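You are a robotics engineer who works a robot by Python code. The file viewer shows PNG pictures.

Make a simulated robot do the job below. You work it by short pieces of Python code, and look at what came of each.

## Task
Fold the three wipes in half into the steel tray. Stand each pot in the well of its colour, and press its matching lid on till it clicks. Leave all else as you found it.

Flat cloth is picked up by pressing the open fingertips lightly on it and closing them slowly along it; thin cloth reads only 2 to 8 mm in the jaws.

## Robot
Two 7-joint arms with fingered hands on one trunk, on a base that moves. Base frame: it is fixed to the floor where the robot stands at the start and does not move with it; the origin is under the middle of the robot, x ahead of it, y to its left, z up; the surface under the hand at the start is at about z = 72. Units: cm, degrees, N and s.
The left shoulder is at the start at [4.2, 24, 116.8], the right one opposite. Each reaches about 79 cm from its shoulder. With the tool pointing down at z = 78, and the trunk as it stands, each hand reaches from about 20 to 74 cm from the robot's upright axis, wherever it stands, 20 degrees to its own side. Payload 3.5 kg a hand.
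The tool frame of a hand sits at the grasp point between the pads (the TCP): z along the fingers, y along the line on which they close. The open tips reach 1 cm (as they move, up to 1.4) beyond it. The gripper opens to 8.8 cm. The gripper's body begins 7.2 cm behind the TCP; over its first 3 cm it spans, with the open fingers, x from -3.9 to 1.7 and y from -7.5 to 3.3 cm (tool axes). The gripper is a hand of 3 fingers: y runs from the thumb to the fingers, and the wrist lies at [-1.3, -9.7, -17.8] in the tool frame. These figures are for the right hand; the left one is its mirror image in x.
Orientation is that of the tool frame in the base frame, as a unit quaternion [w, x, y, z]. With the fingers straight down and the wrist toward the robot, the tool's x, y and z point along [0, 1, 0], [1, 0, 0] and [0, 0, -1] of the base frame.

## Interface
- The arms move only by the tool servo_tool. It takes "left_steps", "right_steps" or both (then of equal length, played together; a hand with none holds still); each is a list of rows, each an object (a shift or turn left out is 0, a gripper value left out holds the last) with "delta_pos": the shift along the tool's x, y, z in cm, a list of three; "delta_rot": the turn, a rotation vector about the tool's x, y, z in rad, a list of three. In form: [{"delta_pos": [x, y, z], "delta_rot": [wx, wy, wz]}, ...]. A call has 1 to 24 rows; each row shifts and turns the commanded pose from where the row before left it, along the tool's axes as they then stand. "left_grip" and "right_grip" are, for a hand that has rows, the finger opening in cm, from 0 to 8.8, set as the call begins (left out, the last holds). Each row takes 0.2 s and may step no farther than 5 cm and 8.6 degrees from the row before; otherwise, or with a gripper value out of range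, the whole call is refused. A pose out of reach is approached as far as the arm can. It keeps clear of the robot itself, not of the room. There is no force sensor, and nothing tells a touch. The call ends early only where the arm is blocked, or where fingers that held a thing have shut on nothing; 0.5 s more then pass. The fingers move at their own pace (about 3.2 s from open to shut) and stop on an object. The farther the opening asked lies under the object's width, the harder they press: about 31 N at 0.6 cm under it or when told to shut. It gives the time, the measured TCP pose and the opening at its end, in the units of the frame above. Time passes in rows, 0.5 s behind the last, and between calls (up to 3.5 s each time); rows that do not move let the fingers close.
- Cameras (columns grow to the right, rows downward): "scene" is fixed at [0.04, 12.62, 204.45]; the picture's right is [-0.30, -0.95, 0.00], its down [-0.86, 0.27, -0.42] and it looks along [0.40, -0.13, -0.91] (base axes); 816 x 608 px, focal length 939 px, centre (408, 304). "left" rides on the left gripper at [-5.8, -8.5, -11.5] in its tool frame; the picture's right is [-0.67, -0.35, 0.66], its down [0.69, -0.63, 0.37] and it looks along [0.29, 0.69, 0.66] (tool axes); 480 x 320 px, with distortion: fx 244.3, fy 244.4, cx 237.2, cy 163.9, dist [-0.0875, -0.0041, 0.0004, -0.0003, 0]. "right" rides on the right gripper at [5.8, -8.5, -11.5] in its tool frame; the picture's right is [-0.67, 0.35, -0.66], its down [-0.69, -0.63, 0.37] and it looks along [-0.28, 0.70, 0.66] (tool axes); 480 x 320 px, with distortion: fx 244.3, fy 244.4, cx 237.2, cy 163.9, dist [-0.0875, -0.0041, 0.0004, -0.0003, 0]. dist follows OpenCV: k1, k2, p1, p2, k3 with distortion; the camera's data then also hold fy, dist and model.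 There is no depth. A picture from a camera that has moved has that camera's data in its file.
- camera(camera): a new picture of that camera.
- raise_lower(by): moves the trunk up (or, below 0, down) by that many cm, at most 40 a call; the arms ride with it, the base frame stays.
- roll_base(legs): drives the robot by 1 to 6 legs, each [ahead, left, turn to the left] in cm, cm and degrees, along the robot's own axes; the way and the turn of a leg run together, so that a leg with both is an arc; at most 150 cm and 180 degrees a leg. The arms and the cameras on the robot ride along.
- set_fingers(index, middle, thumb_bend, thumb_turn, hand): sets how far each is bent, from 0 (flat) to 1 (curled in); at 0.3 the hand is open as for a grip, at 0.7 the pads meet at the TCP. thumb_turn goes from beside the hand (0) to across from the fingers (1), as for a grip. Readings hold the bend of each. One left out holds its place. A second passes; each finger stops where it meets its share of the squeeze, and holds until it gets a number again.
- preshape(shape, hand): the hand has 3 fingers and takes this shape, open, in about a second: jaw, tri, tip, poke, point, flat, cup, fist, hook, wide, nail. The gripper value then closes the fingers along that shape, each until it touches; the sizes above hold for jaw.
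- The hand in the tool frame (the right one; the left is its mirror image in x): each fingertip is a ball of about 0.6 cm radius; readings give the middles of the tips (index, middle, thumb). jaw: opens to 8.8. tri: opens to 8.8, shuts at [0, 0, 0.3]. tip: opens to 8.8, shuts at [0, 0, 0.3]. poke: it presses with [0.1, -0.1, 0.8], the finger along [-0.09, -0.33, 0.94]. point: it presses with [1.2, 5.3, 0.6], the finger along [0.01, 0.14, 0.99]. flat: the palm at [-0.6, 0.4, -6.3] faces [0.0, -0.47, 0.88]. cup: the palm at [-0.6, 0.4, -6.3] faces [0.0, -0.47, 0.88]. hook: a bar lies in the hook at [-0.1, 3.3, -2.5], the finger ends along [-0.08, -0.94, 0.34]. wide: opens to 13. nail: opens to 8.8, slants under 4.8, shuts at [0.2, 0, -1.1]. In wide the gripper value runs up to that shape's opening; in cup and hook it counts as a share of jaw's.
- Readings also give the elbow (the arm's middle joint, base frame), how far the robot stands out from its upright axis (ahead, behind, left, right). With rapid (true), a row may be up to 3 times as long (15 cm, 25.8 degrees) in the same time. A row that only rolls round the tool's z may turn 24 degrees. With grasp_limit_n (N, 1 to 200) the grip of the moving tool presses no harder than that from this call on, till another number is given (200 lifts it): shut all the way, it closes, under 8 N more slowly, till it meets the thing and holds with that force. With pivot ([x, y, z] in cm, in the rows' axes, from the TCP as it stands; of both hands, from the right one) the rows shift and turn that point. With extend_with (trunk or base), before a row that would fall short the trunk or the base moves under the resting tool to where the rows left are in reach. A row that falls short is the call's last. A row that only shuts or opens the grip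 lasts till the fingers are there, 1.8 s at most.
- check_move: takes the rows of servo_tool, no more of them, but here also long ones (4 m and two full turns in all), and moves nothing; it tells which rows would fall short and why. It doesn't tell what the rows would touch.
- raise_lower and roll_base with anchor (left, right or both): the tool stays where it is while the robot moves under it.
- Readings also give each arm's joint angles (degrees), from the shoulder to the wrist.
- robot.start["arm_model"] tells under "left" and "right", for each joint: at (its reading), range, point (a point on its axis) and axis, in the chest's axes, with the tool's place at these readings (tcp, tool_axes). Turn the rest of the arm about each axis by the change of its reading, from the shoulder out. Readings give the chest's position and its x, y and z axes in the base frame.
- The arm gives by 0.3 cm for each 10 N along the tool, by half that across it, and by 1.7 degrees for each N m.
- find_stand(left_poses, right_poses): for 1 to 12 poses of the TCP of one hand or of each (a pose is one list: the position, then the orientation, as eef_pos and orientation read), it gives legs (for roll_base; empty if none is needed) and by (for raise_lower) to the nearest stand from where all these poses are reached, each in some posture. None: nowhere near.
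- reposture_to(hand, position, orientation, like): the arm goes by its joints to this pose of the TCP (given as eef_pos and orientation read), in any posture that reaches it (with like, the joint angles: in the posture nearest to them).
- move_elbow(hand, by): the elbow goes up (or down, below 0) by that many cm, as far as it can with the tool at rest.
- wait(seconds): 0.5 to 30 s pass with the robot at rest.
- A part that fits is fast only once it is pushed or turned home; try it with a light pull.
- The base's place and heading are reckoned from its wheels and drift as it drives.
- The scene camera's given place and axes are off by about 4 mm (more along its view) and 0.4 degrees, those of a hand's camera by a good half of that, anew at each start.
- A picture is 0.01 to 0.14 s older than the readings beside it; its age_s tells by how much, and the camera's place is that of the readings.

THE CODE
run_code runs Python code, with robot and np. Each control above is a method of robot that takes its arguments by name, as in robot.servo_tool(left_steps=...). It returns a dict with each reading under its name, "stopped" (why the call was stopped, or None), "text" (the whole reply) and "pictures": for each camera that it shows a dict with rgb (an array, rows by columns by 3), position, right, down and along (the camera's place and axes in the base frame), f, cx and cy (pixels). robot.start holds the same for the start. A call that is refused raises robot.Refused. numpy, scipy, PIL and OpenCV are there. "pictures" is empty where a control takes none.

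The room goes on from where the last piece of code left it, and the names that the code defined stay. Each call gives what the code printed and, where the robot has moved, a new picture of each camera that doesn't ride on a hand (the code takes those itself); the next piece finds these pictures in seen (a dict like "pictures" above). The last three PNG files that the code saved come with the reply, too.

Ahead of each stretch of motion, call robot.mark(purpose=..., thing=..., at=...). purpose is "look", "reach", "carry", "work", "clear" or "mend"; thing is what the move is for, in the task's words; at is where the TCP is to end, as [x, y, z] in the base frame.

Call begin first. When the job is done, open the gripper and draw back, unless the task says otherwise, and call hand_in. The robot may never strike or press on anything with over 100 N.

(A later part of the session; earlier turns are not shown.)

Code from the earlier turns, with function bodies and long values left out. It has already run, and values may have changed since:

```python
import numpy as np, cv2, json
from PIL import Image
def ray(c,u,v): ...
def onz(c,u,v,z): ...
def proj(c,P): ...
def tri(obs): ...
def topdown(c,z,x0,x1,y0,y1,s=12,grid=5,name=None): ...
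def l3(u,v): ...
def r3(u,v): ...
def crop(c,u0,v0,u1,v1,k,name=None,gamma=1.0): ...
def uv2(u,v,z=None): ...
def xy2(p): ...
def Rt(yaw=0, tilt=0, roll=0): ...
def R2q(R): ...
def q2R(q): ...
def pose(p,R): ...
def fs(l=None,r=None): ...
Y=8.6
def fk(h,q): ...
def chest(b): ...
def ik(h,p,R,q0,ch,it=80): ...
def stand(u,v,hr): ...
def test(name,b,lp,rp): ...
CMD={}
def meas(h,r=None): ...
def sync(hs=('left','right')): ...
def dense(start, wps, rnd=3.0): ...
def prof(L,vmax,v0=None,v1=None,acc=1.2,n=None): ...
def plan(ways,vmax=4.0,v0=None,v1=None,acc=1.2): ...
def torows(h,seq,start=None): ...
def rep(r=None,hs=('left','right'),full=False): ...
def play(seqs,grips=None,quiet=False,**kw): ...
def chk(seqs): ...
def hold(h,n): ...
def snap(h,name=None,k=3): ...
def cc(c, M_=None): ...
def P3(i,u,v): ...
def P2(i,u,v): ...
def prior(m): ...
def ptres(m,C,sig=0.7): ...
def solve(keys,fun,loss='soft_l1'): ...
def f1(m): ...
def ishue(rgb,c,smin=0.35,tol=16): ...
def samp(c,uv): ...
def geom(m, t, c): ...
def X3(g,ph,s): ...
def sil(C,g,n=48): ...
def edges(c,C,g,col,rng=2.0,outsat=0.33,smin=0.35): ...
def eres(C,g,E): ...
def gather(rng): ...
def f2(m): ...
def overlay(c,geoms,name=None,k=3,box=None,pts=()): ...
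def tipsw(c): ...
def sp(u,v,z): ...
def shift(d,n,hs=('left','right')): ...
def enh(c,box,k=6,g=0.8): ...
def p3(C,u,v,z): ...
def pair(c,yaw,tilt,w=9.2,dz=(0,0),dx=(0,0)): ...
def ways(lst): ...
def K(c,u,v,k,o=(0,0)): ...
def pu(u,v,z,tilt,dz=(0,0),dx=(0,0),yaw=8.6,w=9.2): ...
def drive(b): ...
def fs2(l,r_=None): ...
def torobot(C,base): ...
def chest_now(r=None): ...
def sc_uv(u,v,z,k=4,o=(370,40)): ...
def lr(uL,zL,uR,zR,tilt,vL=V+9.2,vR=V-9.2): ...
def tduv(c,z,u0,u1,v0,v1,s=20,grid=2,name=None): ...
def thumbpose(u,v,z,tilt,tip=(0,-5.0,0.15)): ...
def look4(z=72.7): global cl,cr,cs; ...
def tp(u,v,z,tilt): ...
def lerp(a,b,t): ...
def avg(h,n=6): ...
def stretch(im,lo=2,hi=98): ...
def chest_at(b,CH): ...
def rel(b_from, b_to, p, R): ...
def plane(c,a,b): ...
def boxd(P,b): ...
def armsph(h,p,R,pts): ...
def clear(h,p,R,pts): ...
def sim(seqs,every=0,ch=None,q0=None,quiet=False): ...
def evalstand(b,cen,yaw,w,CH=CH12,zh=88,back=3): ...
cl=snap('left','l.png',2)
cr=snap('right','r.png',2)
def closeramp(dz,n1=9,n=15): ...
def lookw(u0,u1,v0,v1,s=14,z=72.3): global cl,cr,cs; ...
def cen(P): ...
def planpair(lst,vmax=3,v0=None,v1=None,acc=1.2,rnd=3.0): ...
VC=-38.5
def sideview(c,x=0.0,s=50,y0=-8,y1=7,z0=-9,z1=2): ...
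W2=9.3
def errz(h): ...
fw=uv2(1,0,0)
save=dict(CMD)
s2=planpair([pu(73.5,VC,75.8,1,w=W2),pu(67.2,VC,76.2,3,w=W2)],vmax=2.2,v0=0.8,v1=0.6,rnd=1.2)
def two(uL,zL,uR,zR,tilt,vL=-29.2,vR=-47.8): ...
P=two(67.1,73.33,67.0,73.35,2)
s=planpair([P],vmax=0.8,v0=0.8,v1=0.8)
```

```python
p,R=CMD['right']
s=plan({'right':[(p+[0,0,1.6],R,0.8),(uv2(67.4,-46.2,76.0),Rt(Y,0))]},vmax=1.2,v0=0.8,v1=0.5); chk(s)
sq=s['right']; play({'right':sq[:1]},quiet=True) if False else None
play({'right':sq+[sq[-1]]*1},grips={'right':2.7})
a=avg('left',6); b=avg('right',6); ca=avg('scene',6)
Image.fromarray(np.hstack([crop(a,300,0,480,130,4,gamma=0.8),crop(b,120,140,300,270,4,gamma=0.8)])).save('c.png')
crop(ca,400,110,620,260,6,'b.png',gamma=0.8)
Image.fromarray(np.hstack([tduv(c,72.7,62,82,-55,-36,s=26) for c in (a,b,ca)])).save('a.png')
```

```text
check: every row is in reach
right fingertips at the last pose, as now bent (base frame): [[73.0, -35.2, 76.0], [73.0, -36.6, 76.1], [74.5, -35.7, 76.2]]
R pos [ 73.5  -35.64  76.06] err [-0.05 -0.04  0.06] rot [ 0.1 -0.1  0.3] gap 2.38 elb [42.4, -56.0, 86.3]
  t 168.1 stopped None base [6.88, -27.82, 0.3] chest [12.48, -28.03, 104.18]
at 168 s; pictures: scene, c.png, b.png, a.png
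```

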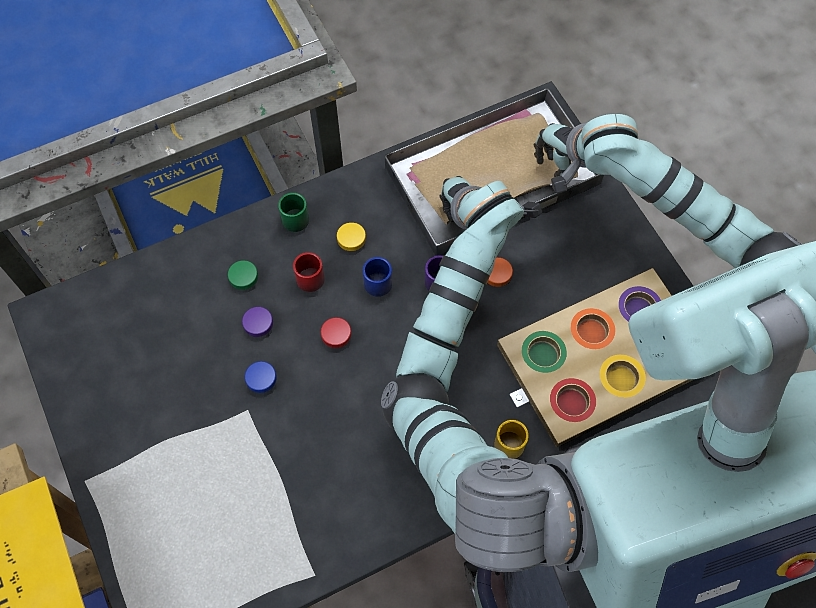

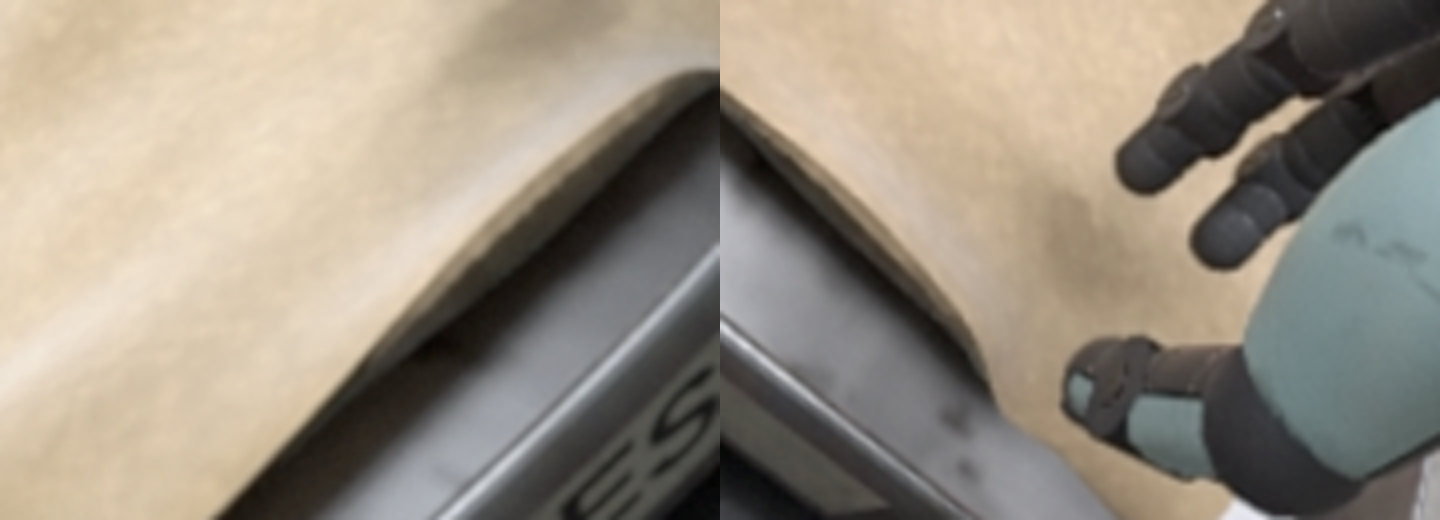

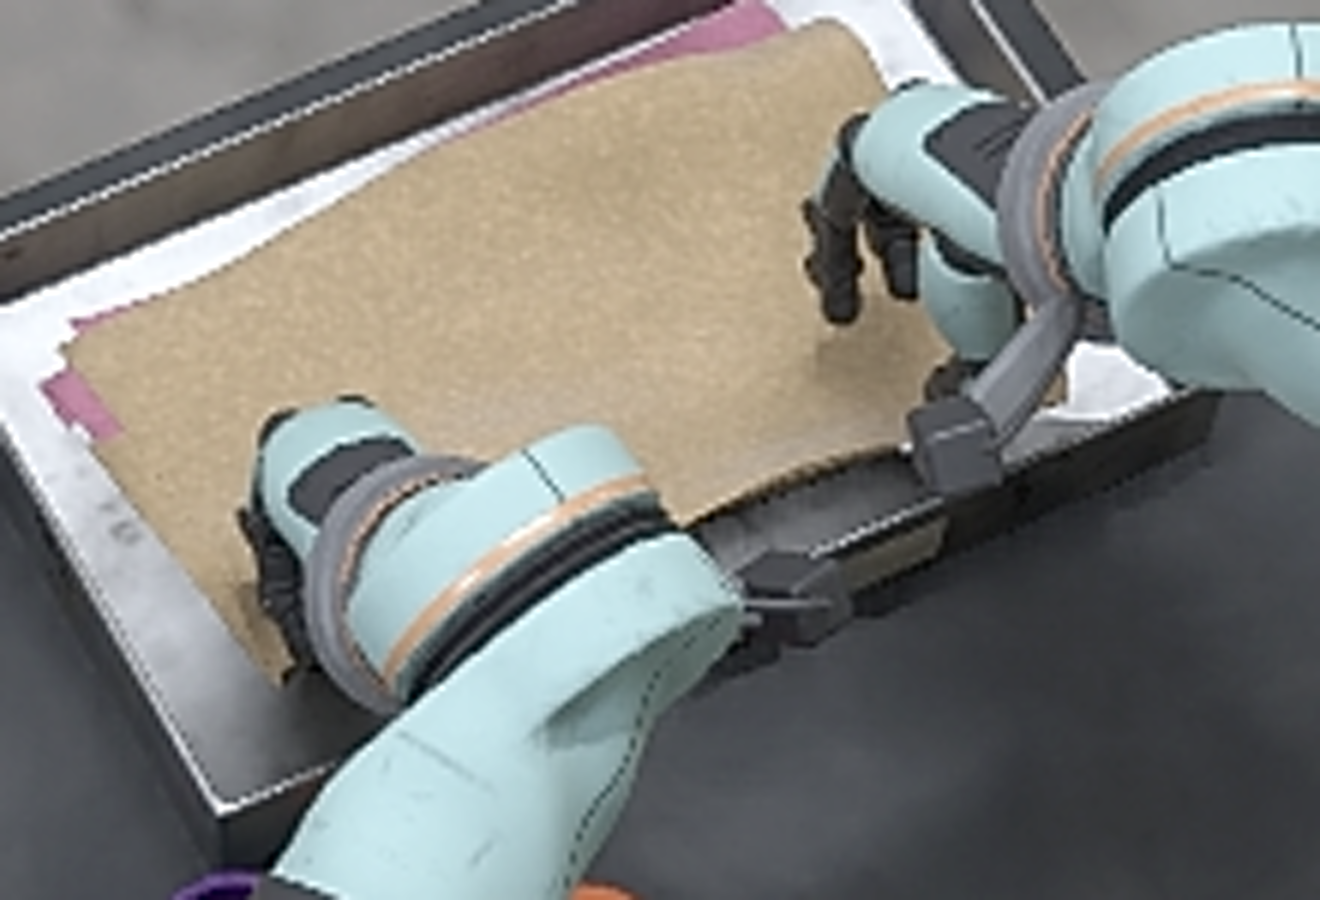

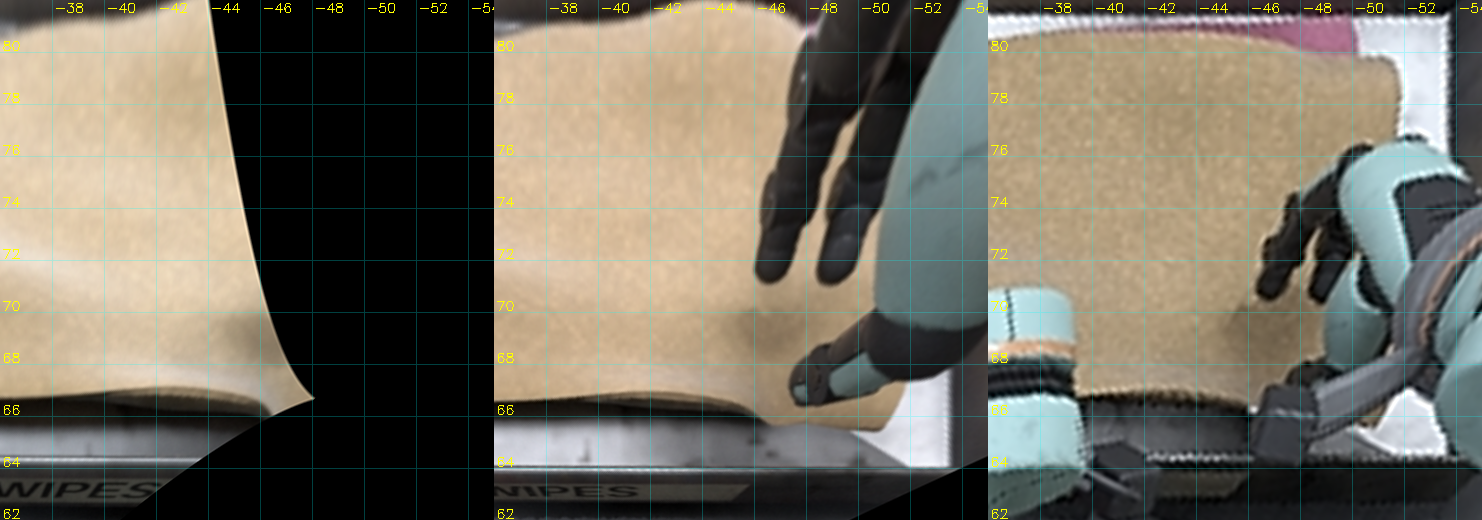

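```python
s=plan({'right':[(uv2(66.8,-45.45,73.3),Rt(Y,-1))]},vmax=1.2,v0=0.8,v1=0.35); chk(s)
play(s,quiet=True); rep(hs=['right'],full=True)
b=snap('right'); crop(b,120,140,300,270,5,'c.png',gamma=0.8)
print([xy2(t).round(2) for t in tipsw(b)])
```

```text
check: every row is in reach
right fingertips at the last pose, as now bent (base frame): [[74.7, -34.0, 72.7], [74.9, -35.8, 72.9], [70.9, -35.5, 73.3]]
R pos [ 72.83 -34.96  73.52] err [-0.02 -0.01  0.22] rot [ 0.1 -0.2  0.3] gap 2.66 elb [41.8, -55.5, 85.4] q [62.6, 20.8, -30.5, 78.9, 48.2, -91.6, 61.0] tips [[0.51, 1.86, 0.37], [-0.89, 1.84, 0.37], [0.0, -2.04, 0.24]] bend [0.58, 0.58, 0.58, 1.0]
  t 169.3 stopped None base [6.88, -27.82, 0.3] chest [12.43, -28.03, 104.19]
[array([ 68.64, -44.94,  73.12]), array([ 68.62, -46.34,  73.12]), array([ 64.74, -45.47,  73.31])]
at 169 s; pictures: scene, c.png
```

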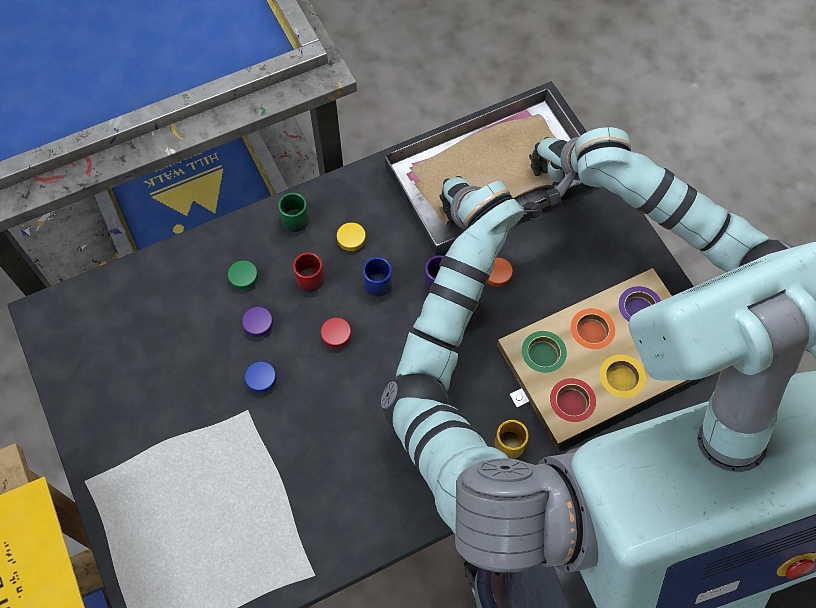

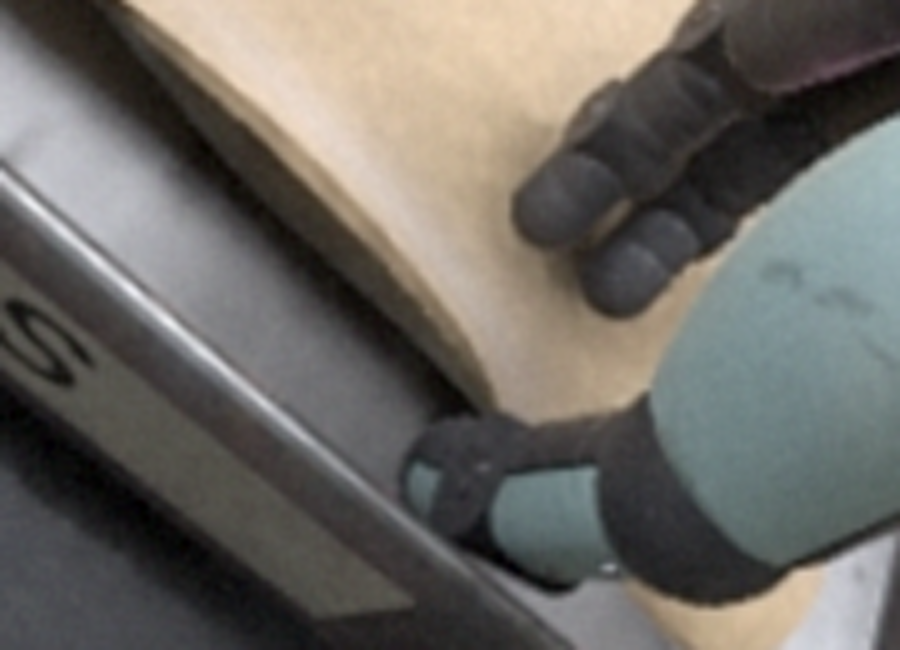

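```python
play(closeramp({'right':0.03},n1=4,n=6),grips={'right':0},quiet=True); rep(full=True)
look4(73.0)
```

```text
L pos [ 70.68 -18.85  73.73] err [-0.03 -0.01  0.37] rot [ 0.2 -0.3 -0.2] gap 0.0 elb [39.2, -1.4, 82.5] q [56.5, 16.6, -26.7, 87.3, 37.3, -105.0, 80.1] tips [[-0.47, 0.18, 0.39], [1.0, 0.44, 0.49], [0.28, -0.65, 0.48]] bend [0.7, 0.7, 0.7, 1.0]
R pos [ 72.81 -34.9   73.53] err [-0.04  0.05  0.2 ] rot [ 0.1 -0.   0.3] gap 0.0 elb [41.8, -55.5, 85.4] q [62.7, 20.8, -30.5, 78.8, 48.4, -91.7, 61.0] tips [[0.68, 0.44, 0.42], [-0.91, -0.1, 0.27], [-0.1, -0.44, 0.34]] bend [0.69, 0.73, 0.7, 1.0]
  t 172.0 stopped None base [6.88, -27.82, 0.3] chest [12.41, -28.02, 104.18]
[array([ 67.26, -29.68,  73.35]), array([ 67.53, -28.21,  73.26]), array([ 66.44, -28.92,  73.23])]
[array([ 67.2 , -44.71,  73.1 ]), array([ 66.67, -46.31,  73.26]), array([ 66.33, -45.5 ,  73.2 ])]
at 172 s; pictures: scene, l.png, r.png, a.png
```

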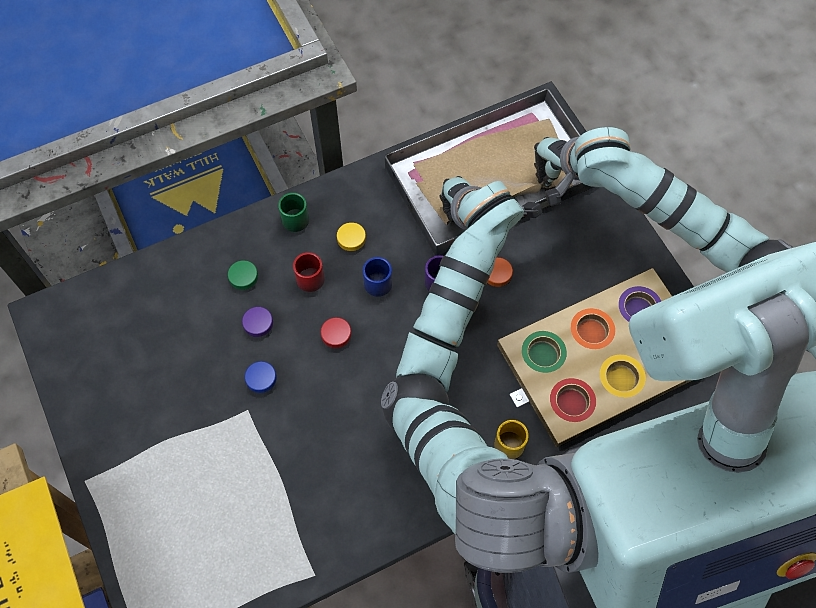

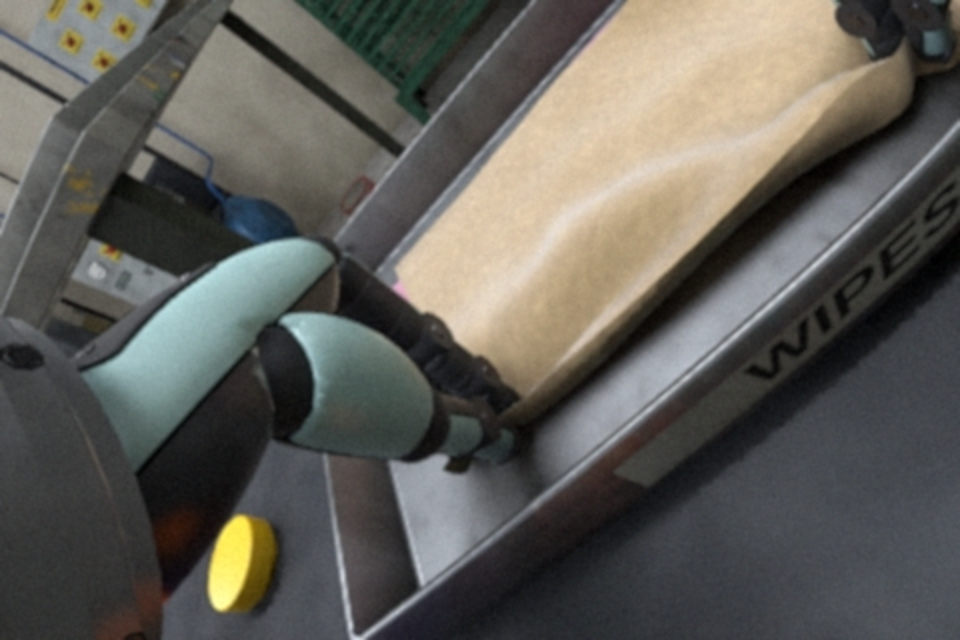

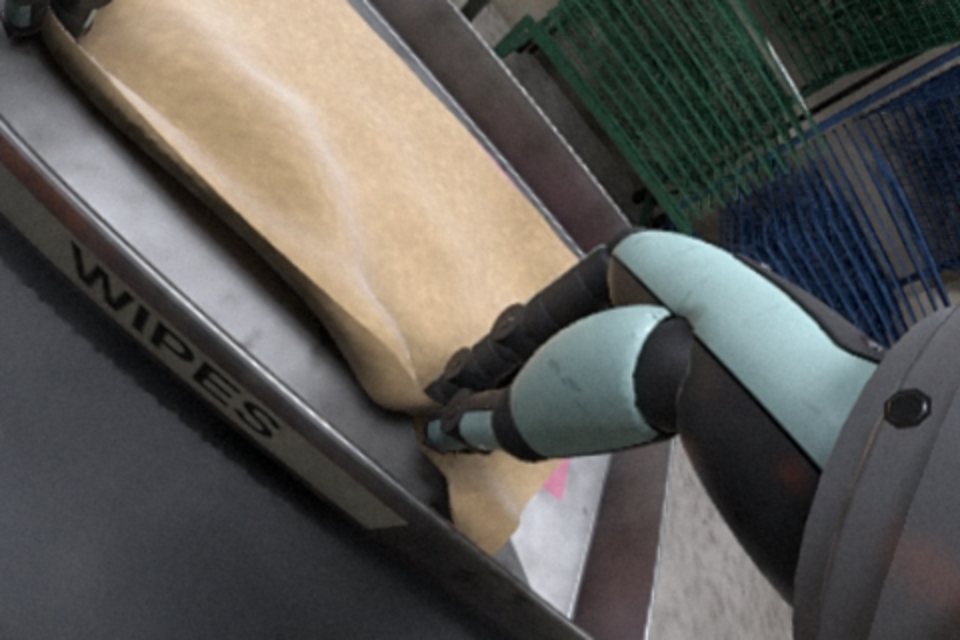

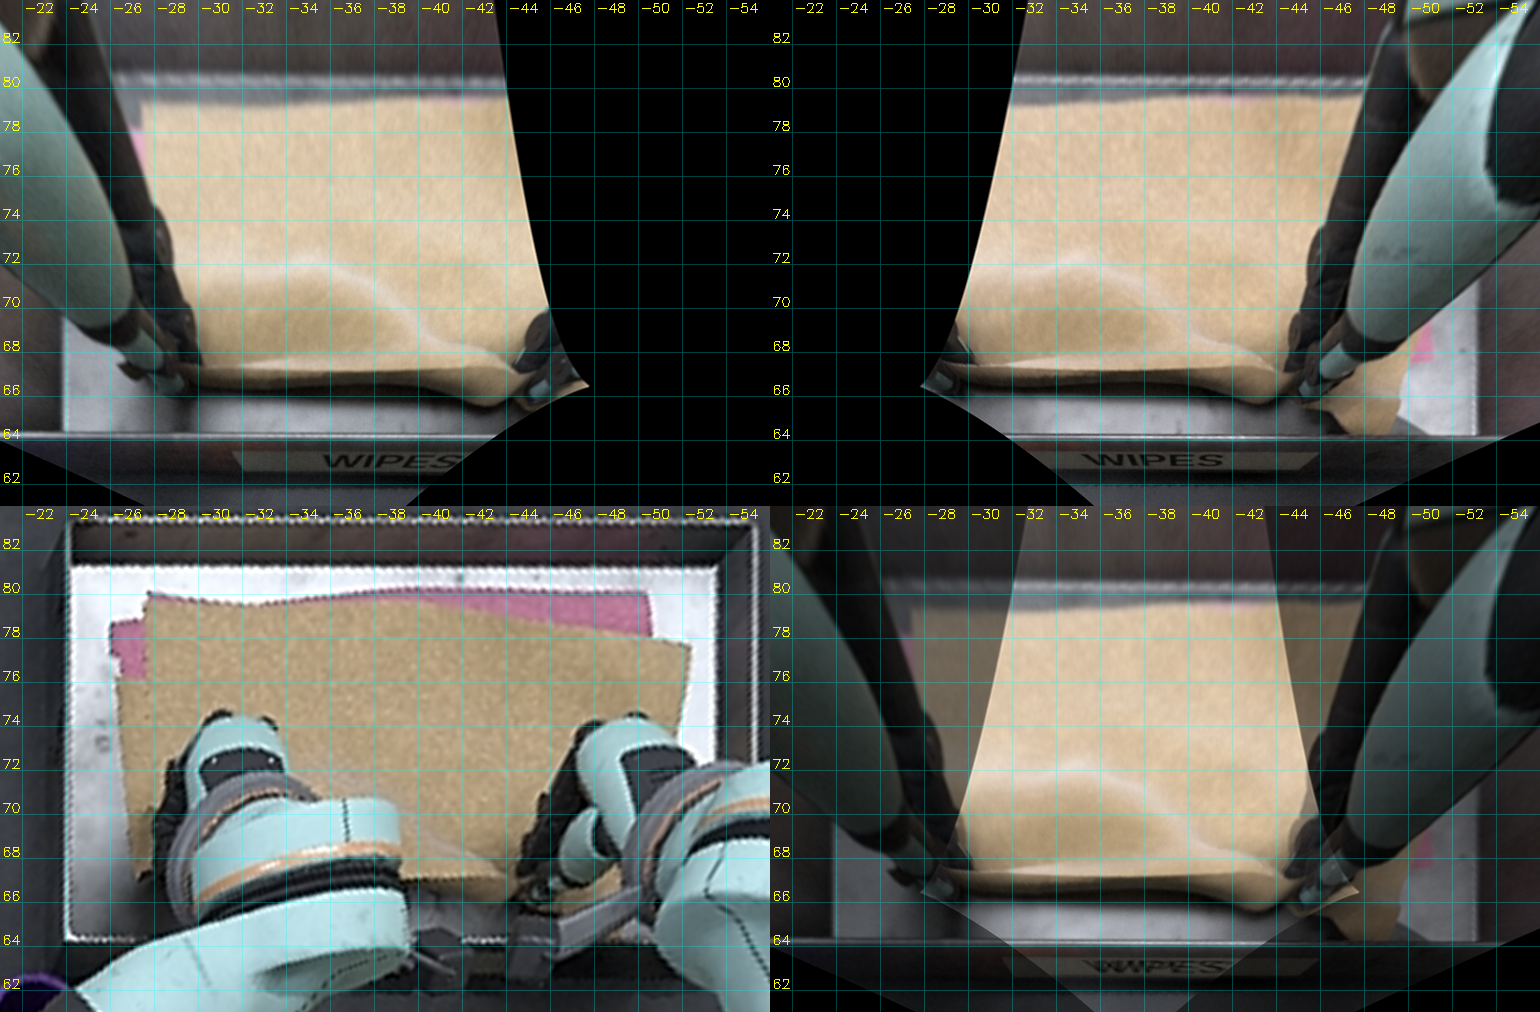

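```python
def two2(u,z,tilt,du=0,dz=0,vL=-29.4,vR=-45.65): return (tp(u+0.1+du,vL,z+dz,tilt),tp(u-0.1-du,vR,z-dz,tilt))
s=planpair([two2(67.2,75.3,1),two2(68.3,78.3,2)],vmax=1.2,v0=0.5,v1=0.8,rnd=1); chk(s); play(s,quiet=True); rep(full=True)
look4(73.0)
```

```text
check: every row is in reach
left fingertips at the last pose, as now bent (base frame): [[72.3, -19.3, 77.9], [72.3, -17.8, 77.8], [71.4, -18.6, 77.8]]
right fingertips at the last pose, as now bent (base frame): [[74.6, -34.3, 77.9], [74.3, -35.9, 78.1], [73.8, -35.1, 78.0]]
L pos [ 72.   -18.84  78.3 ] err [-0.03  0.    0.  ] rot [ 0.1  0.1 -0.2] gap 0.0 elb [41.1, -2.3, 84.5] q [61.4, 15.9, -23.0, 87.2, 42.5, -112.3, 80.4] tips [[-0.53, 0.17, 0.34], [1.0, 0.44, 0.49], [0.28, -0.65, 0.48]] bend [0.7, 0.69, 0.7, 1.0]
R pos [ 74.27 -34.9   78.27] err [ 0.01  0.04 -0.03] rot [-0.2 -0.  -0. ] gap 0.0 elb [43.0, -55.3, 87.0] q [66.0, 21.3, -28.1, 81.0, 49.9, -95.9, 62.3] tips [[0.68, 0.44, 0.42], [-0.76, -0.26, 0.15], [-0.09, -0.19, 0.28]] bend [0.69, 0.73, 0.7, 1.0]
  t 173.7 stopped None base [6.88, -27.82, 0.3] chest [12.62, -28.01, 104.19]
[array([ 68.55, -29.92,  77.96]), array([ 68.83, -28.4 ,  77.83]), array([ 67.74, -29.11,  77.8 ])]
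[array([ 68.67, -44.94,  77.86]), array([ 67.96, -46.37,  78.11]), array([ 68.04, -45.7 ,  77.98])]
at 176 s; pictures: scene, l.png, r.png, a.png
```

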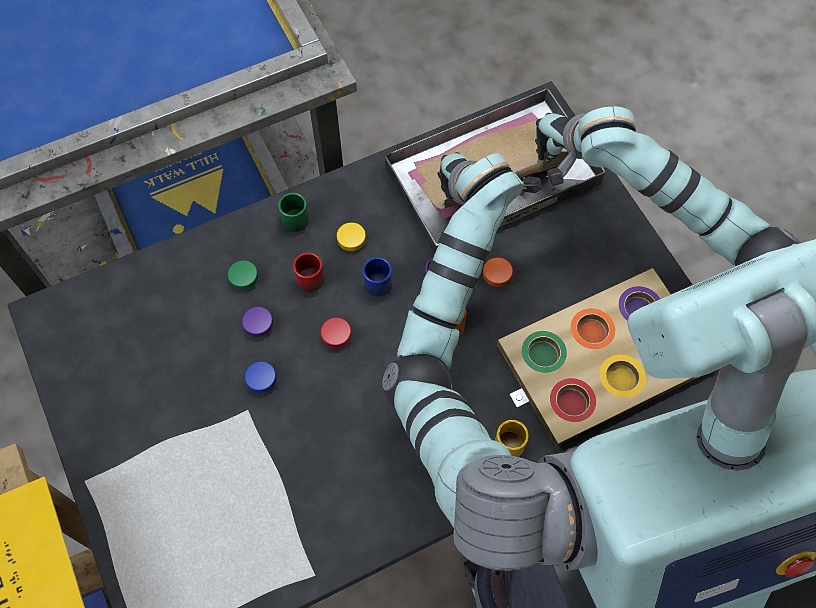

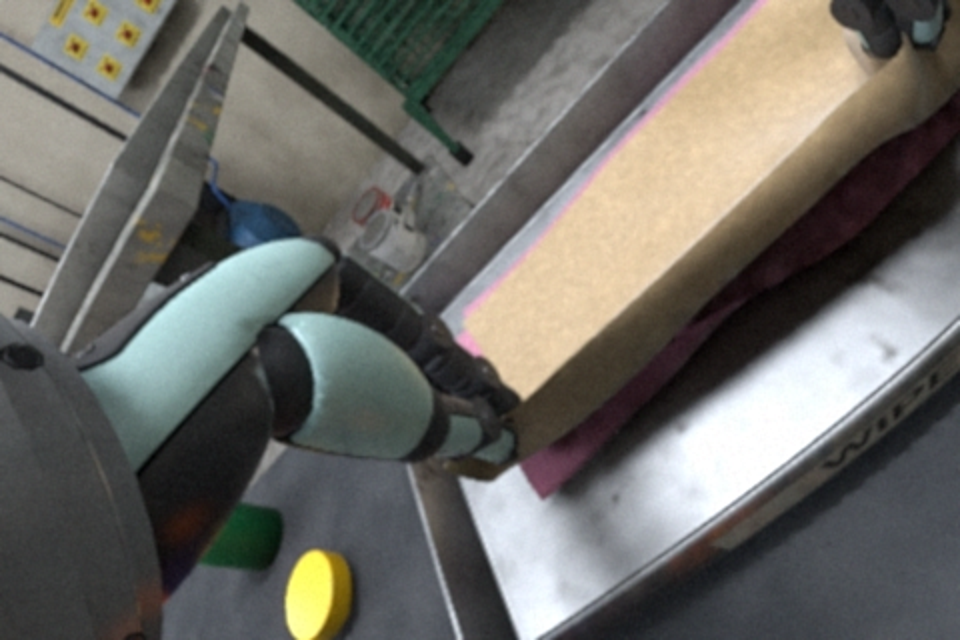

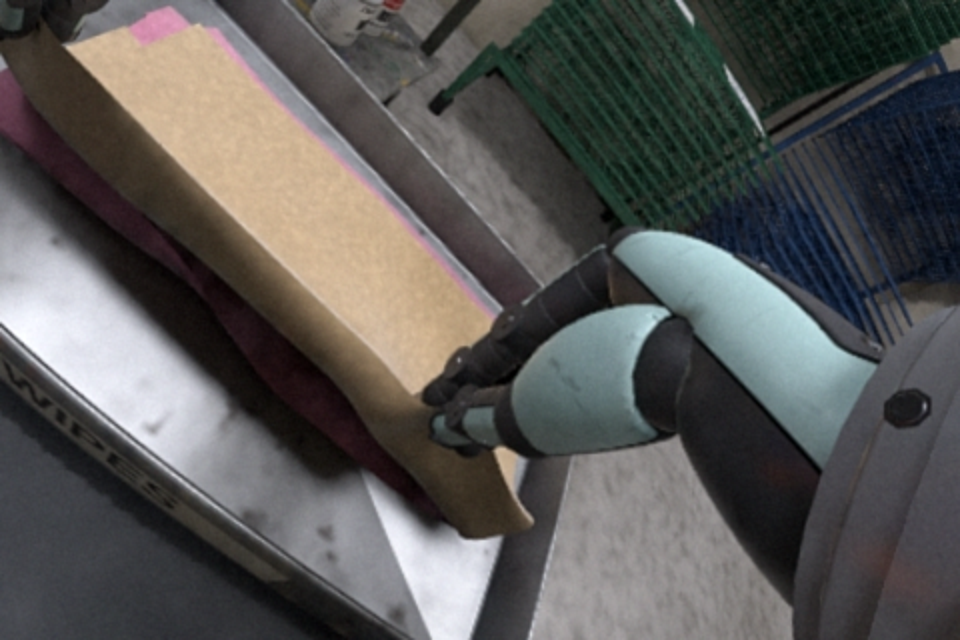

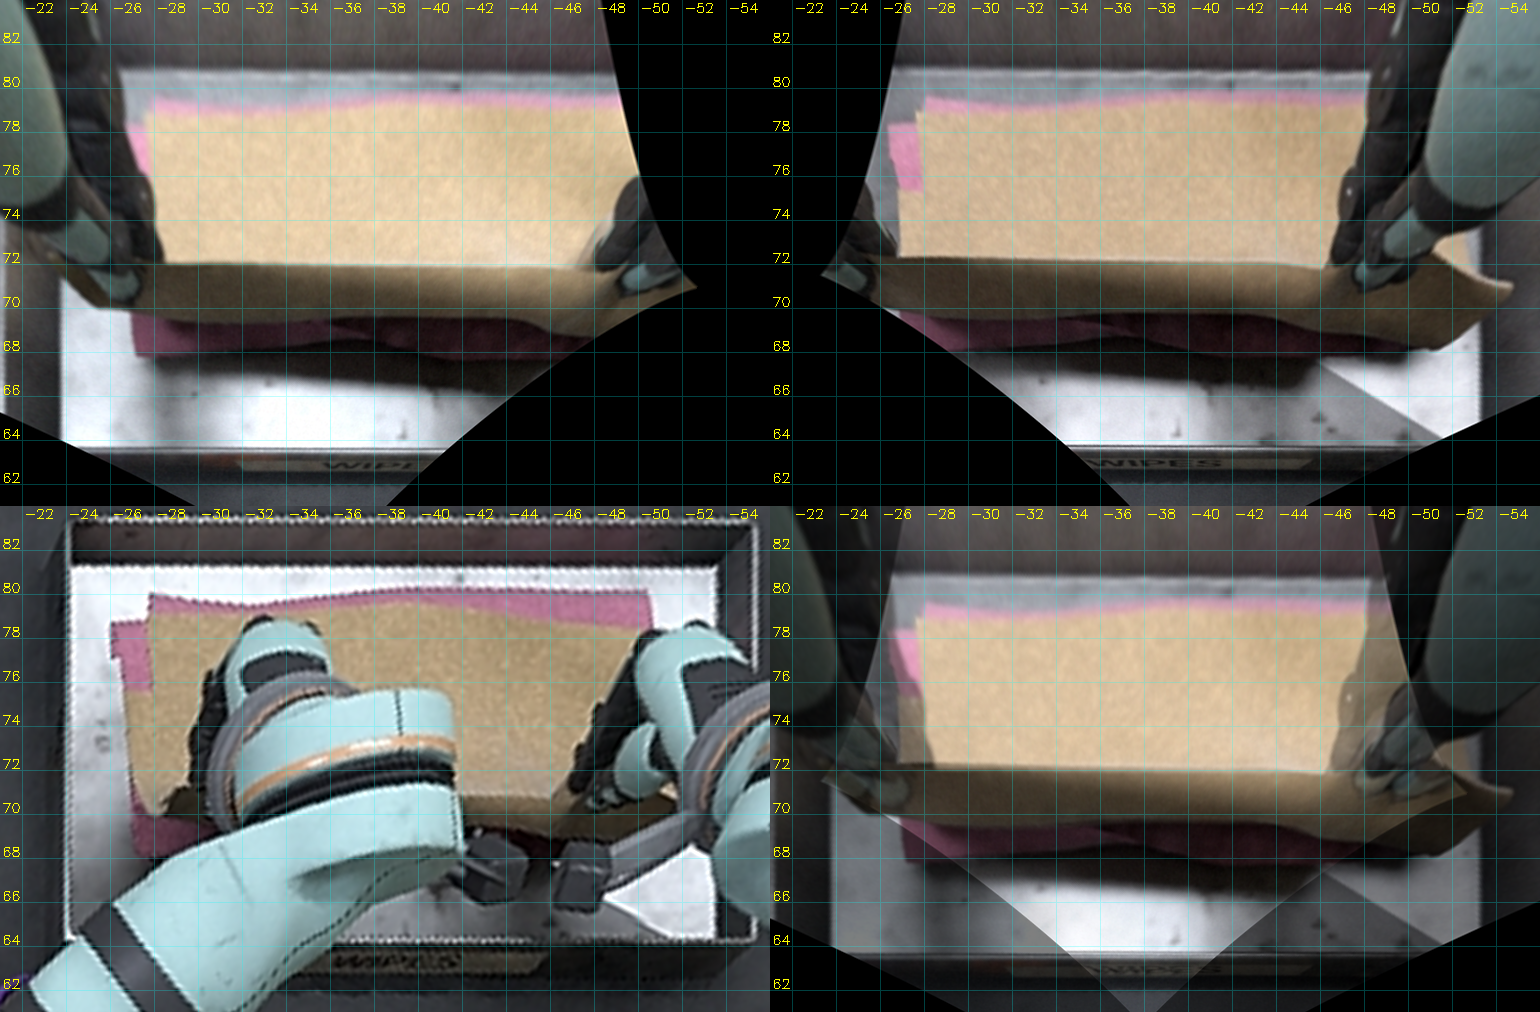

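```python
s=planpair([two2(71,84.5,2,vL=-29.6,vR=-45.85),two2(69.5,89.6,2,vL=-29.7,vR=-45.95),two2(65.5,89.3,2,vL=-29.7,vR=-45.95)],vmax=1.8,v0=0.9,v1=0.6,rnd=2); sim(s); chk(s); play(s,quiet=True); rep()
look4(72.8)
crop(avg('scene',4),380,40,640,260,5,'r.png',gamma=0.7)
Image.fromarray(np.hstack([crop(cl,0,0,480,320,2,gamma=0.8),crop(cr,0,0,480,320,2,gamma=0.8)])).save('l.png')
```

```text
left max err 0.01 clear (6.9, 'upper/table', 0) q end [  68.    9.  -12.   96.   54. -142.   89.] elb [ 42. -13.  87.]
right max err 0.01 clear (9.2, 'body/tray', 0) q end [  72.   22.  -21.   92.   66. -121.   73.] elb [ 36. -61.  90.]
check: every row is in reach
left fingertips at the last pose, as now bent (base frame): [[69.6, -20.0, 89.0], [69.6, -18.5, 88.8], [68.7, -19.3, 88.9]]
right fingertips at the last pose, as now bent (base frame): [[71.8, -35.0, 88.9], [71.4, -36.5, 89.2], [71.4, -35.8, 89.0]]
L pos [ 69.34 -19.56  89.35] err [ 0.04 -0.    0.05] rot [-0.1 -0.1 -0.2] gap 0.0 elb [43.3, -5.4, 87.3]
R pos [ 71.58 -35.65  89.33] err [0.04 0.   0.03] rot [-0.2 -0.2 -0.2] gap 0.0 elb [45.0, -55.5, 90.5]
  t 181.3 stopped None base [6.88, -27.82, 0.3] chest [12.59, -28.04, 104.19]
[array([ 65.82, -30.24,  89.02]), array([ 66.1 , -28.71,  88.87]), array([ 65.  , -29.43,  88.85])]
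[array([ 65.9 , -45.28,  88.92]), array([ 65.19, -46.71,  89.17]), array([ 65.26, -46.04,  89.04])]
at 182 s; pictures: scene, a.png, r.png, l.png
```

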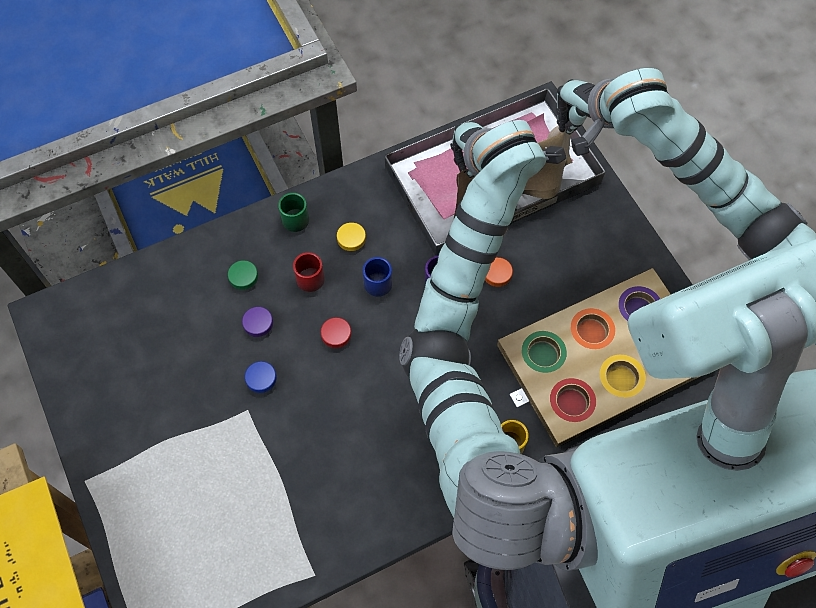

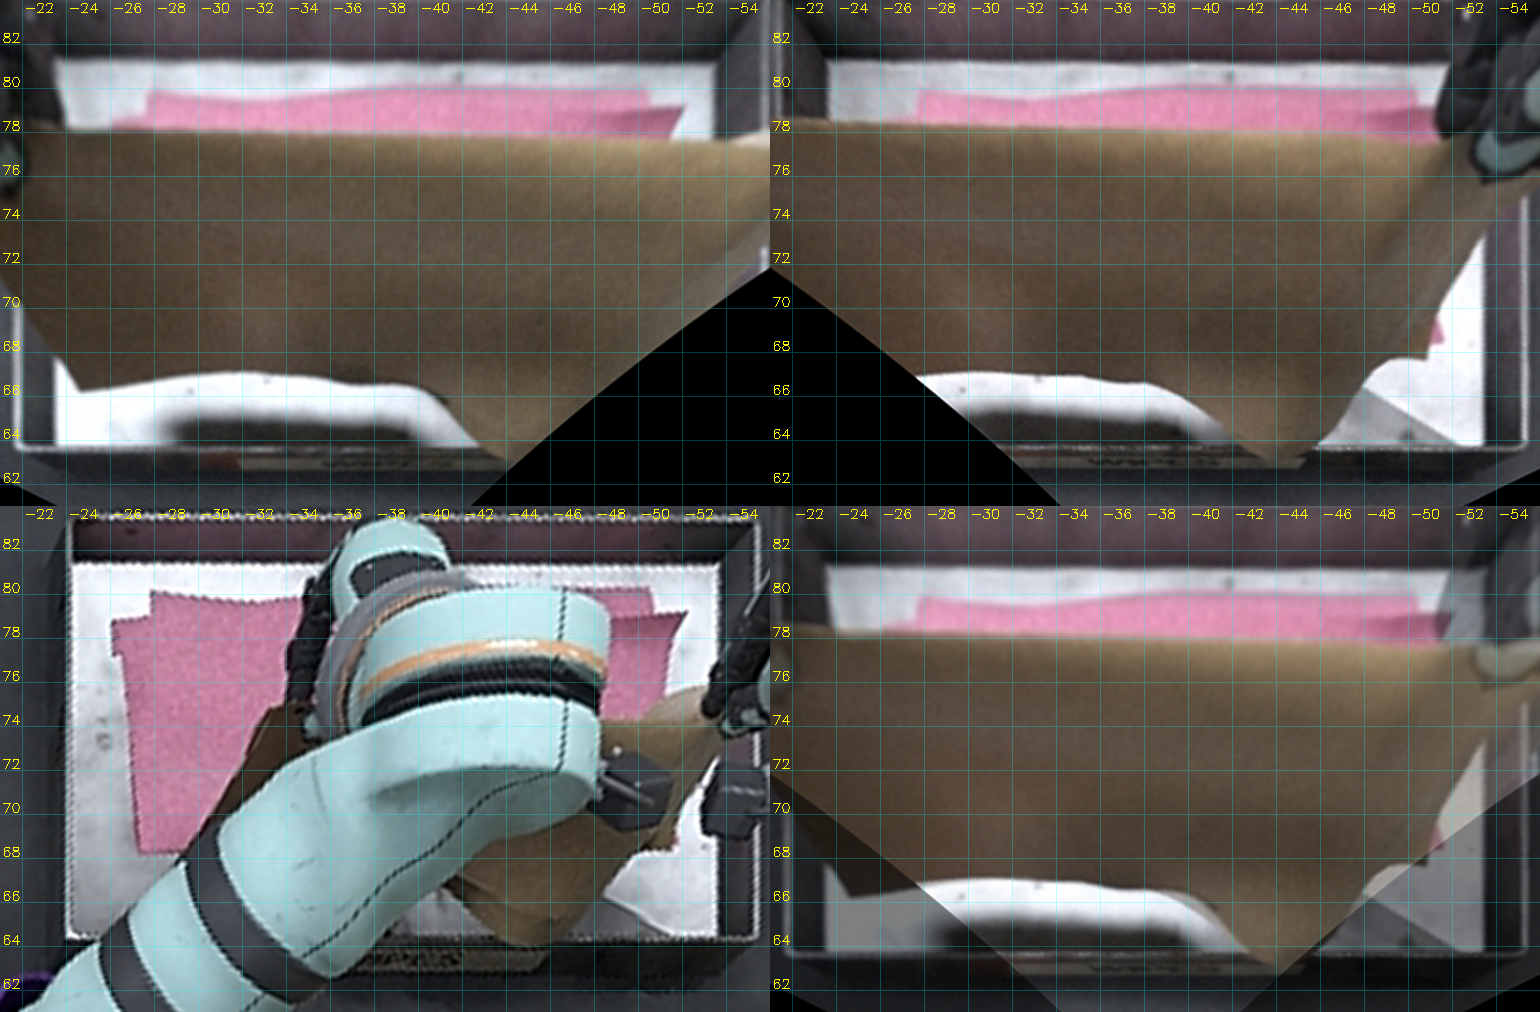

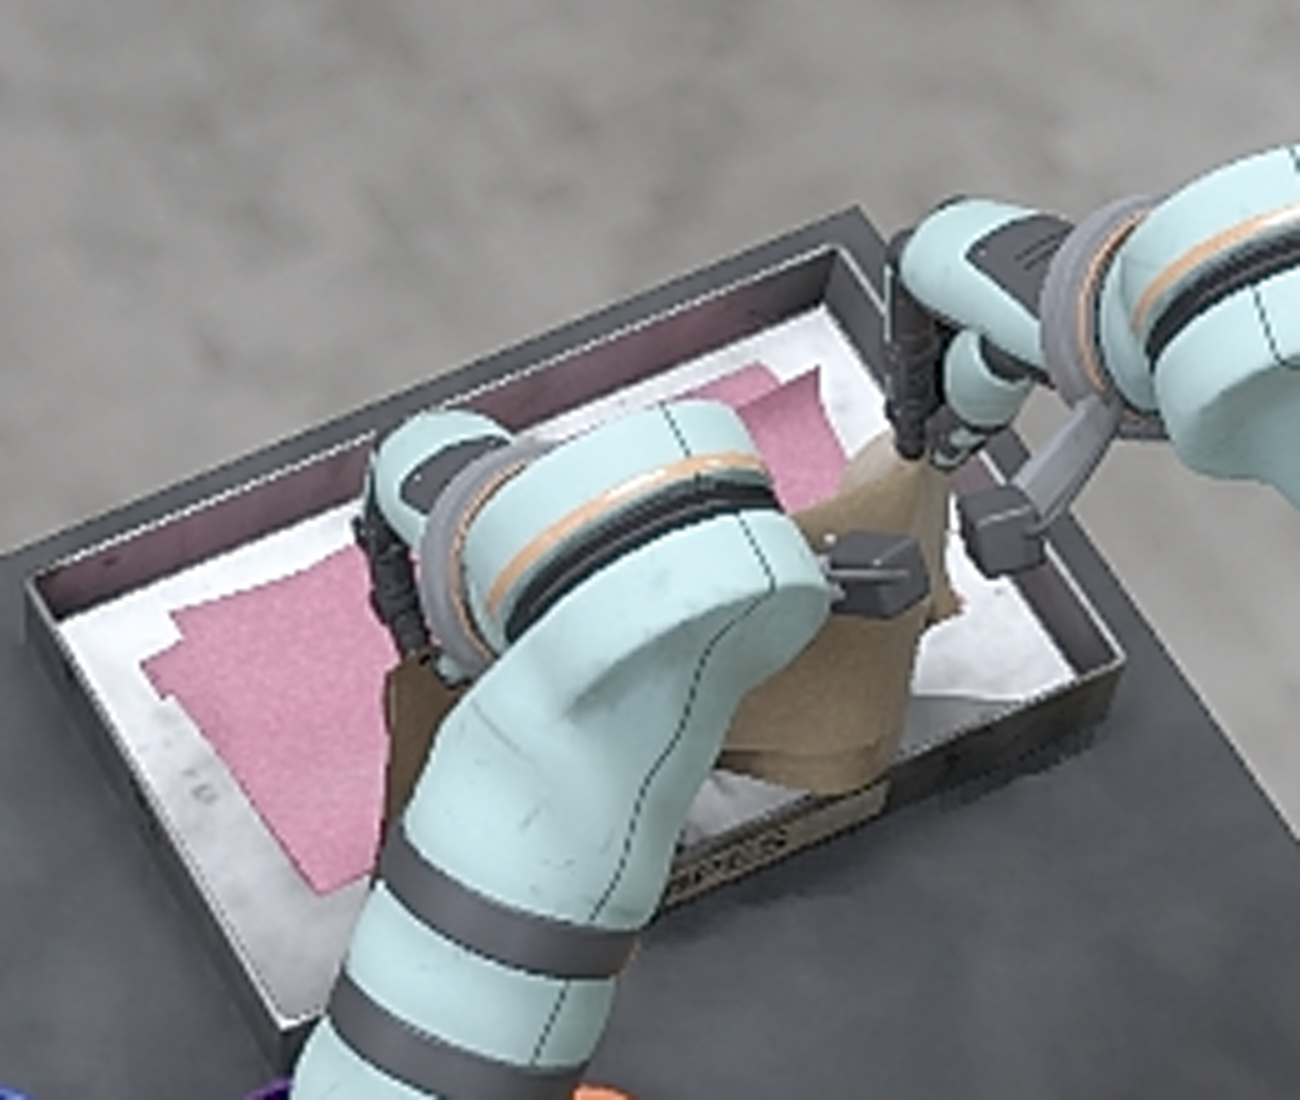

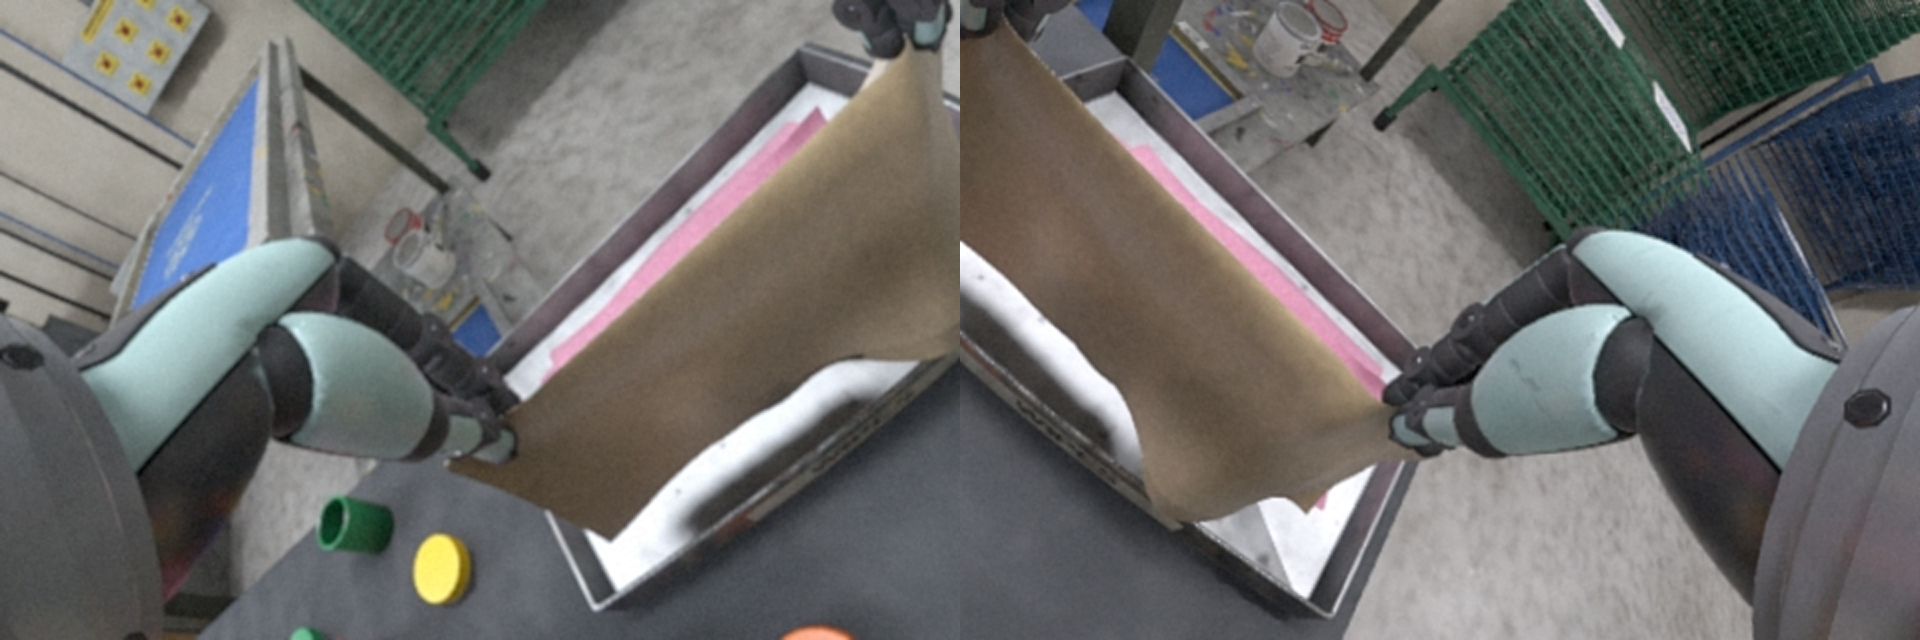

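```python
WD=np.linalg.norm(CMD['left'][0]-CMD['right'][0])/2; print(WD)
def pr(u,v,z,tilt,roll=0,yaw=8.6,w=None):
    w=w or WD; R=Rt(yaw,tilt,roll); c=uv2(u,v,z); lat=R[:,0]
    return (c+w*lat,R),(c-w*lat,R)
s=planpair([pr(66.3,-38.3,90.8,2,roll=11)],vmax=1.6,v0=0.8,v1=0.5); chk(s); play(s,quiet=True); rep()
def look5(z=72.8):
    look4(z)
    crop(avg('scene',4),380,40,640,260,5,'r.png',gamma=0.7)
    Image.fromarray(np.hstack([crop(cl,0,0,480,320,2,gamma=0.8),crop(cr,0,0,480,320,2,gamma=0.8)])).save('l.png')
look5()
```

```text
8.125615361312644
check: every row is in reach
left fingertips at the last pose, as now bent (base frame): [[70.3, -20.4, 92.0], [70.3, -18.9, 92.1], [69.4, -19.7, 92.0]]
right fingertips at the last pose, as now bent (base frame): [[72.8, -35.1, 89.0], [72.3, -36.6, 89.0], [72.3, -35.9, 88.9]]
L pos [ 70.14 -20.04  92.31] err [ 0.1   0.04 -0.04] rot [ 0.  -0.1 -0. ] gap 0.0 elb [45.6, -6.8, 91.5]
R pos [ 72.54 -35.86  89.27] err [ 0.01 -0.03  0.02] rot [-0.2  0.1  0.2] gap 0.0 elb [44.5, -56.6, 89.7]
  t 184.0 stopped None base [6.88, -27.82, 0.3] chest [12.68, -28.04, 104.09]
[array([ 66.49, -30.7 ,  91.95]), array([ 66.87, -29.19,  92.01]), array([ 65.72, -29.94,  91.87])]
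[array([ 66.81, -45.56,  89.  ]), array([ 66.11, -47.02,  88.97]), array([ 66.18, -46.34,  88.97])]
at 185 s; pictures: scene, a.png, r.png, l.png
```

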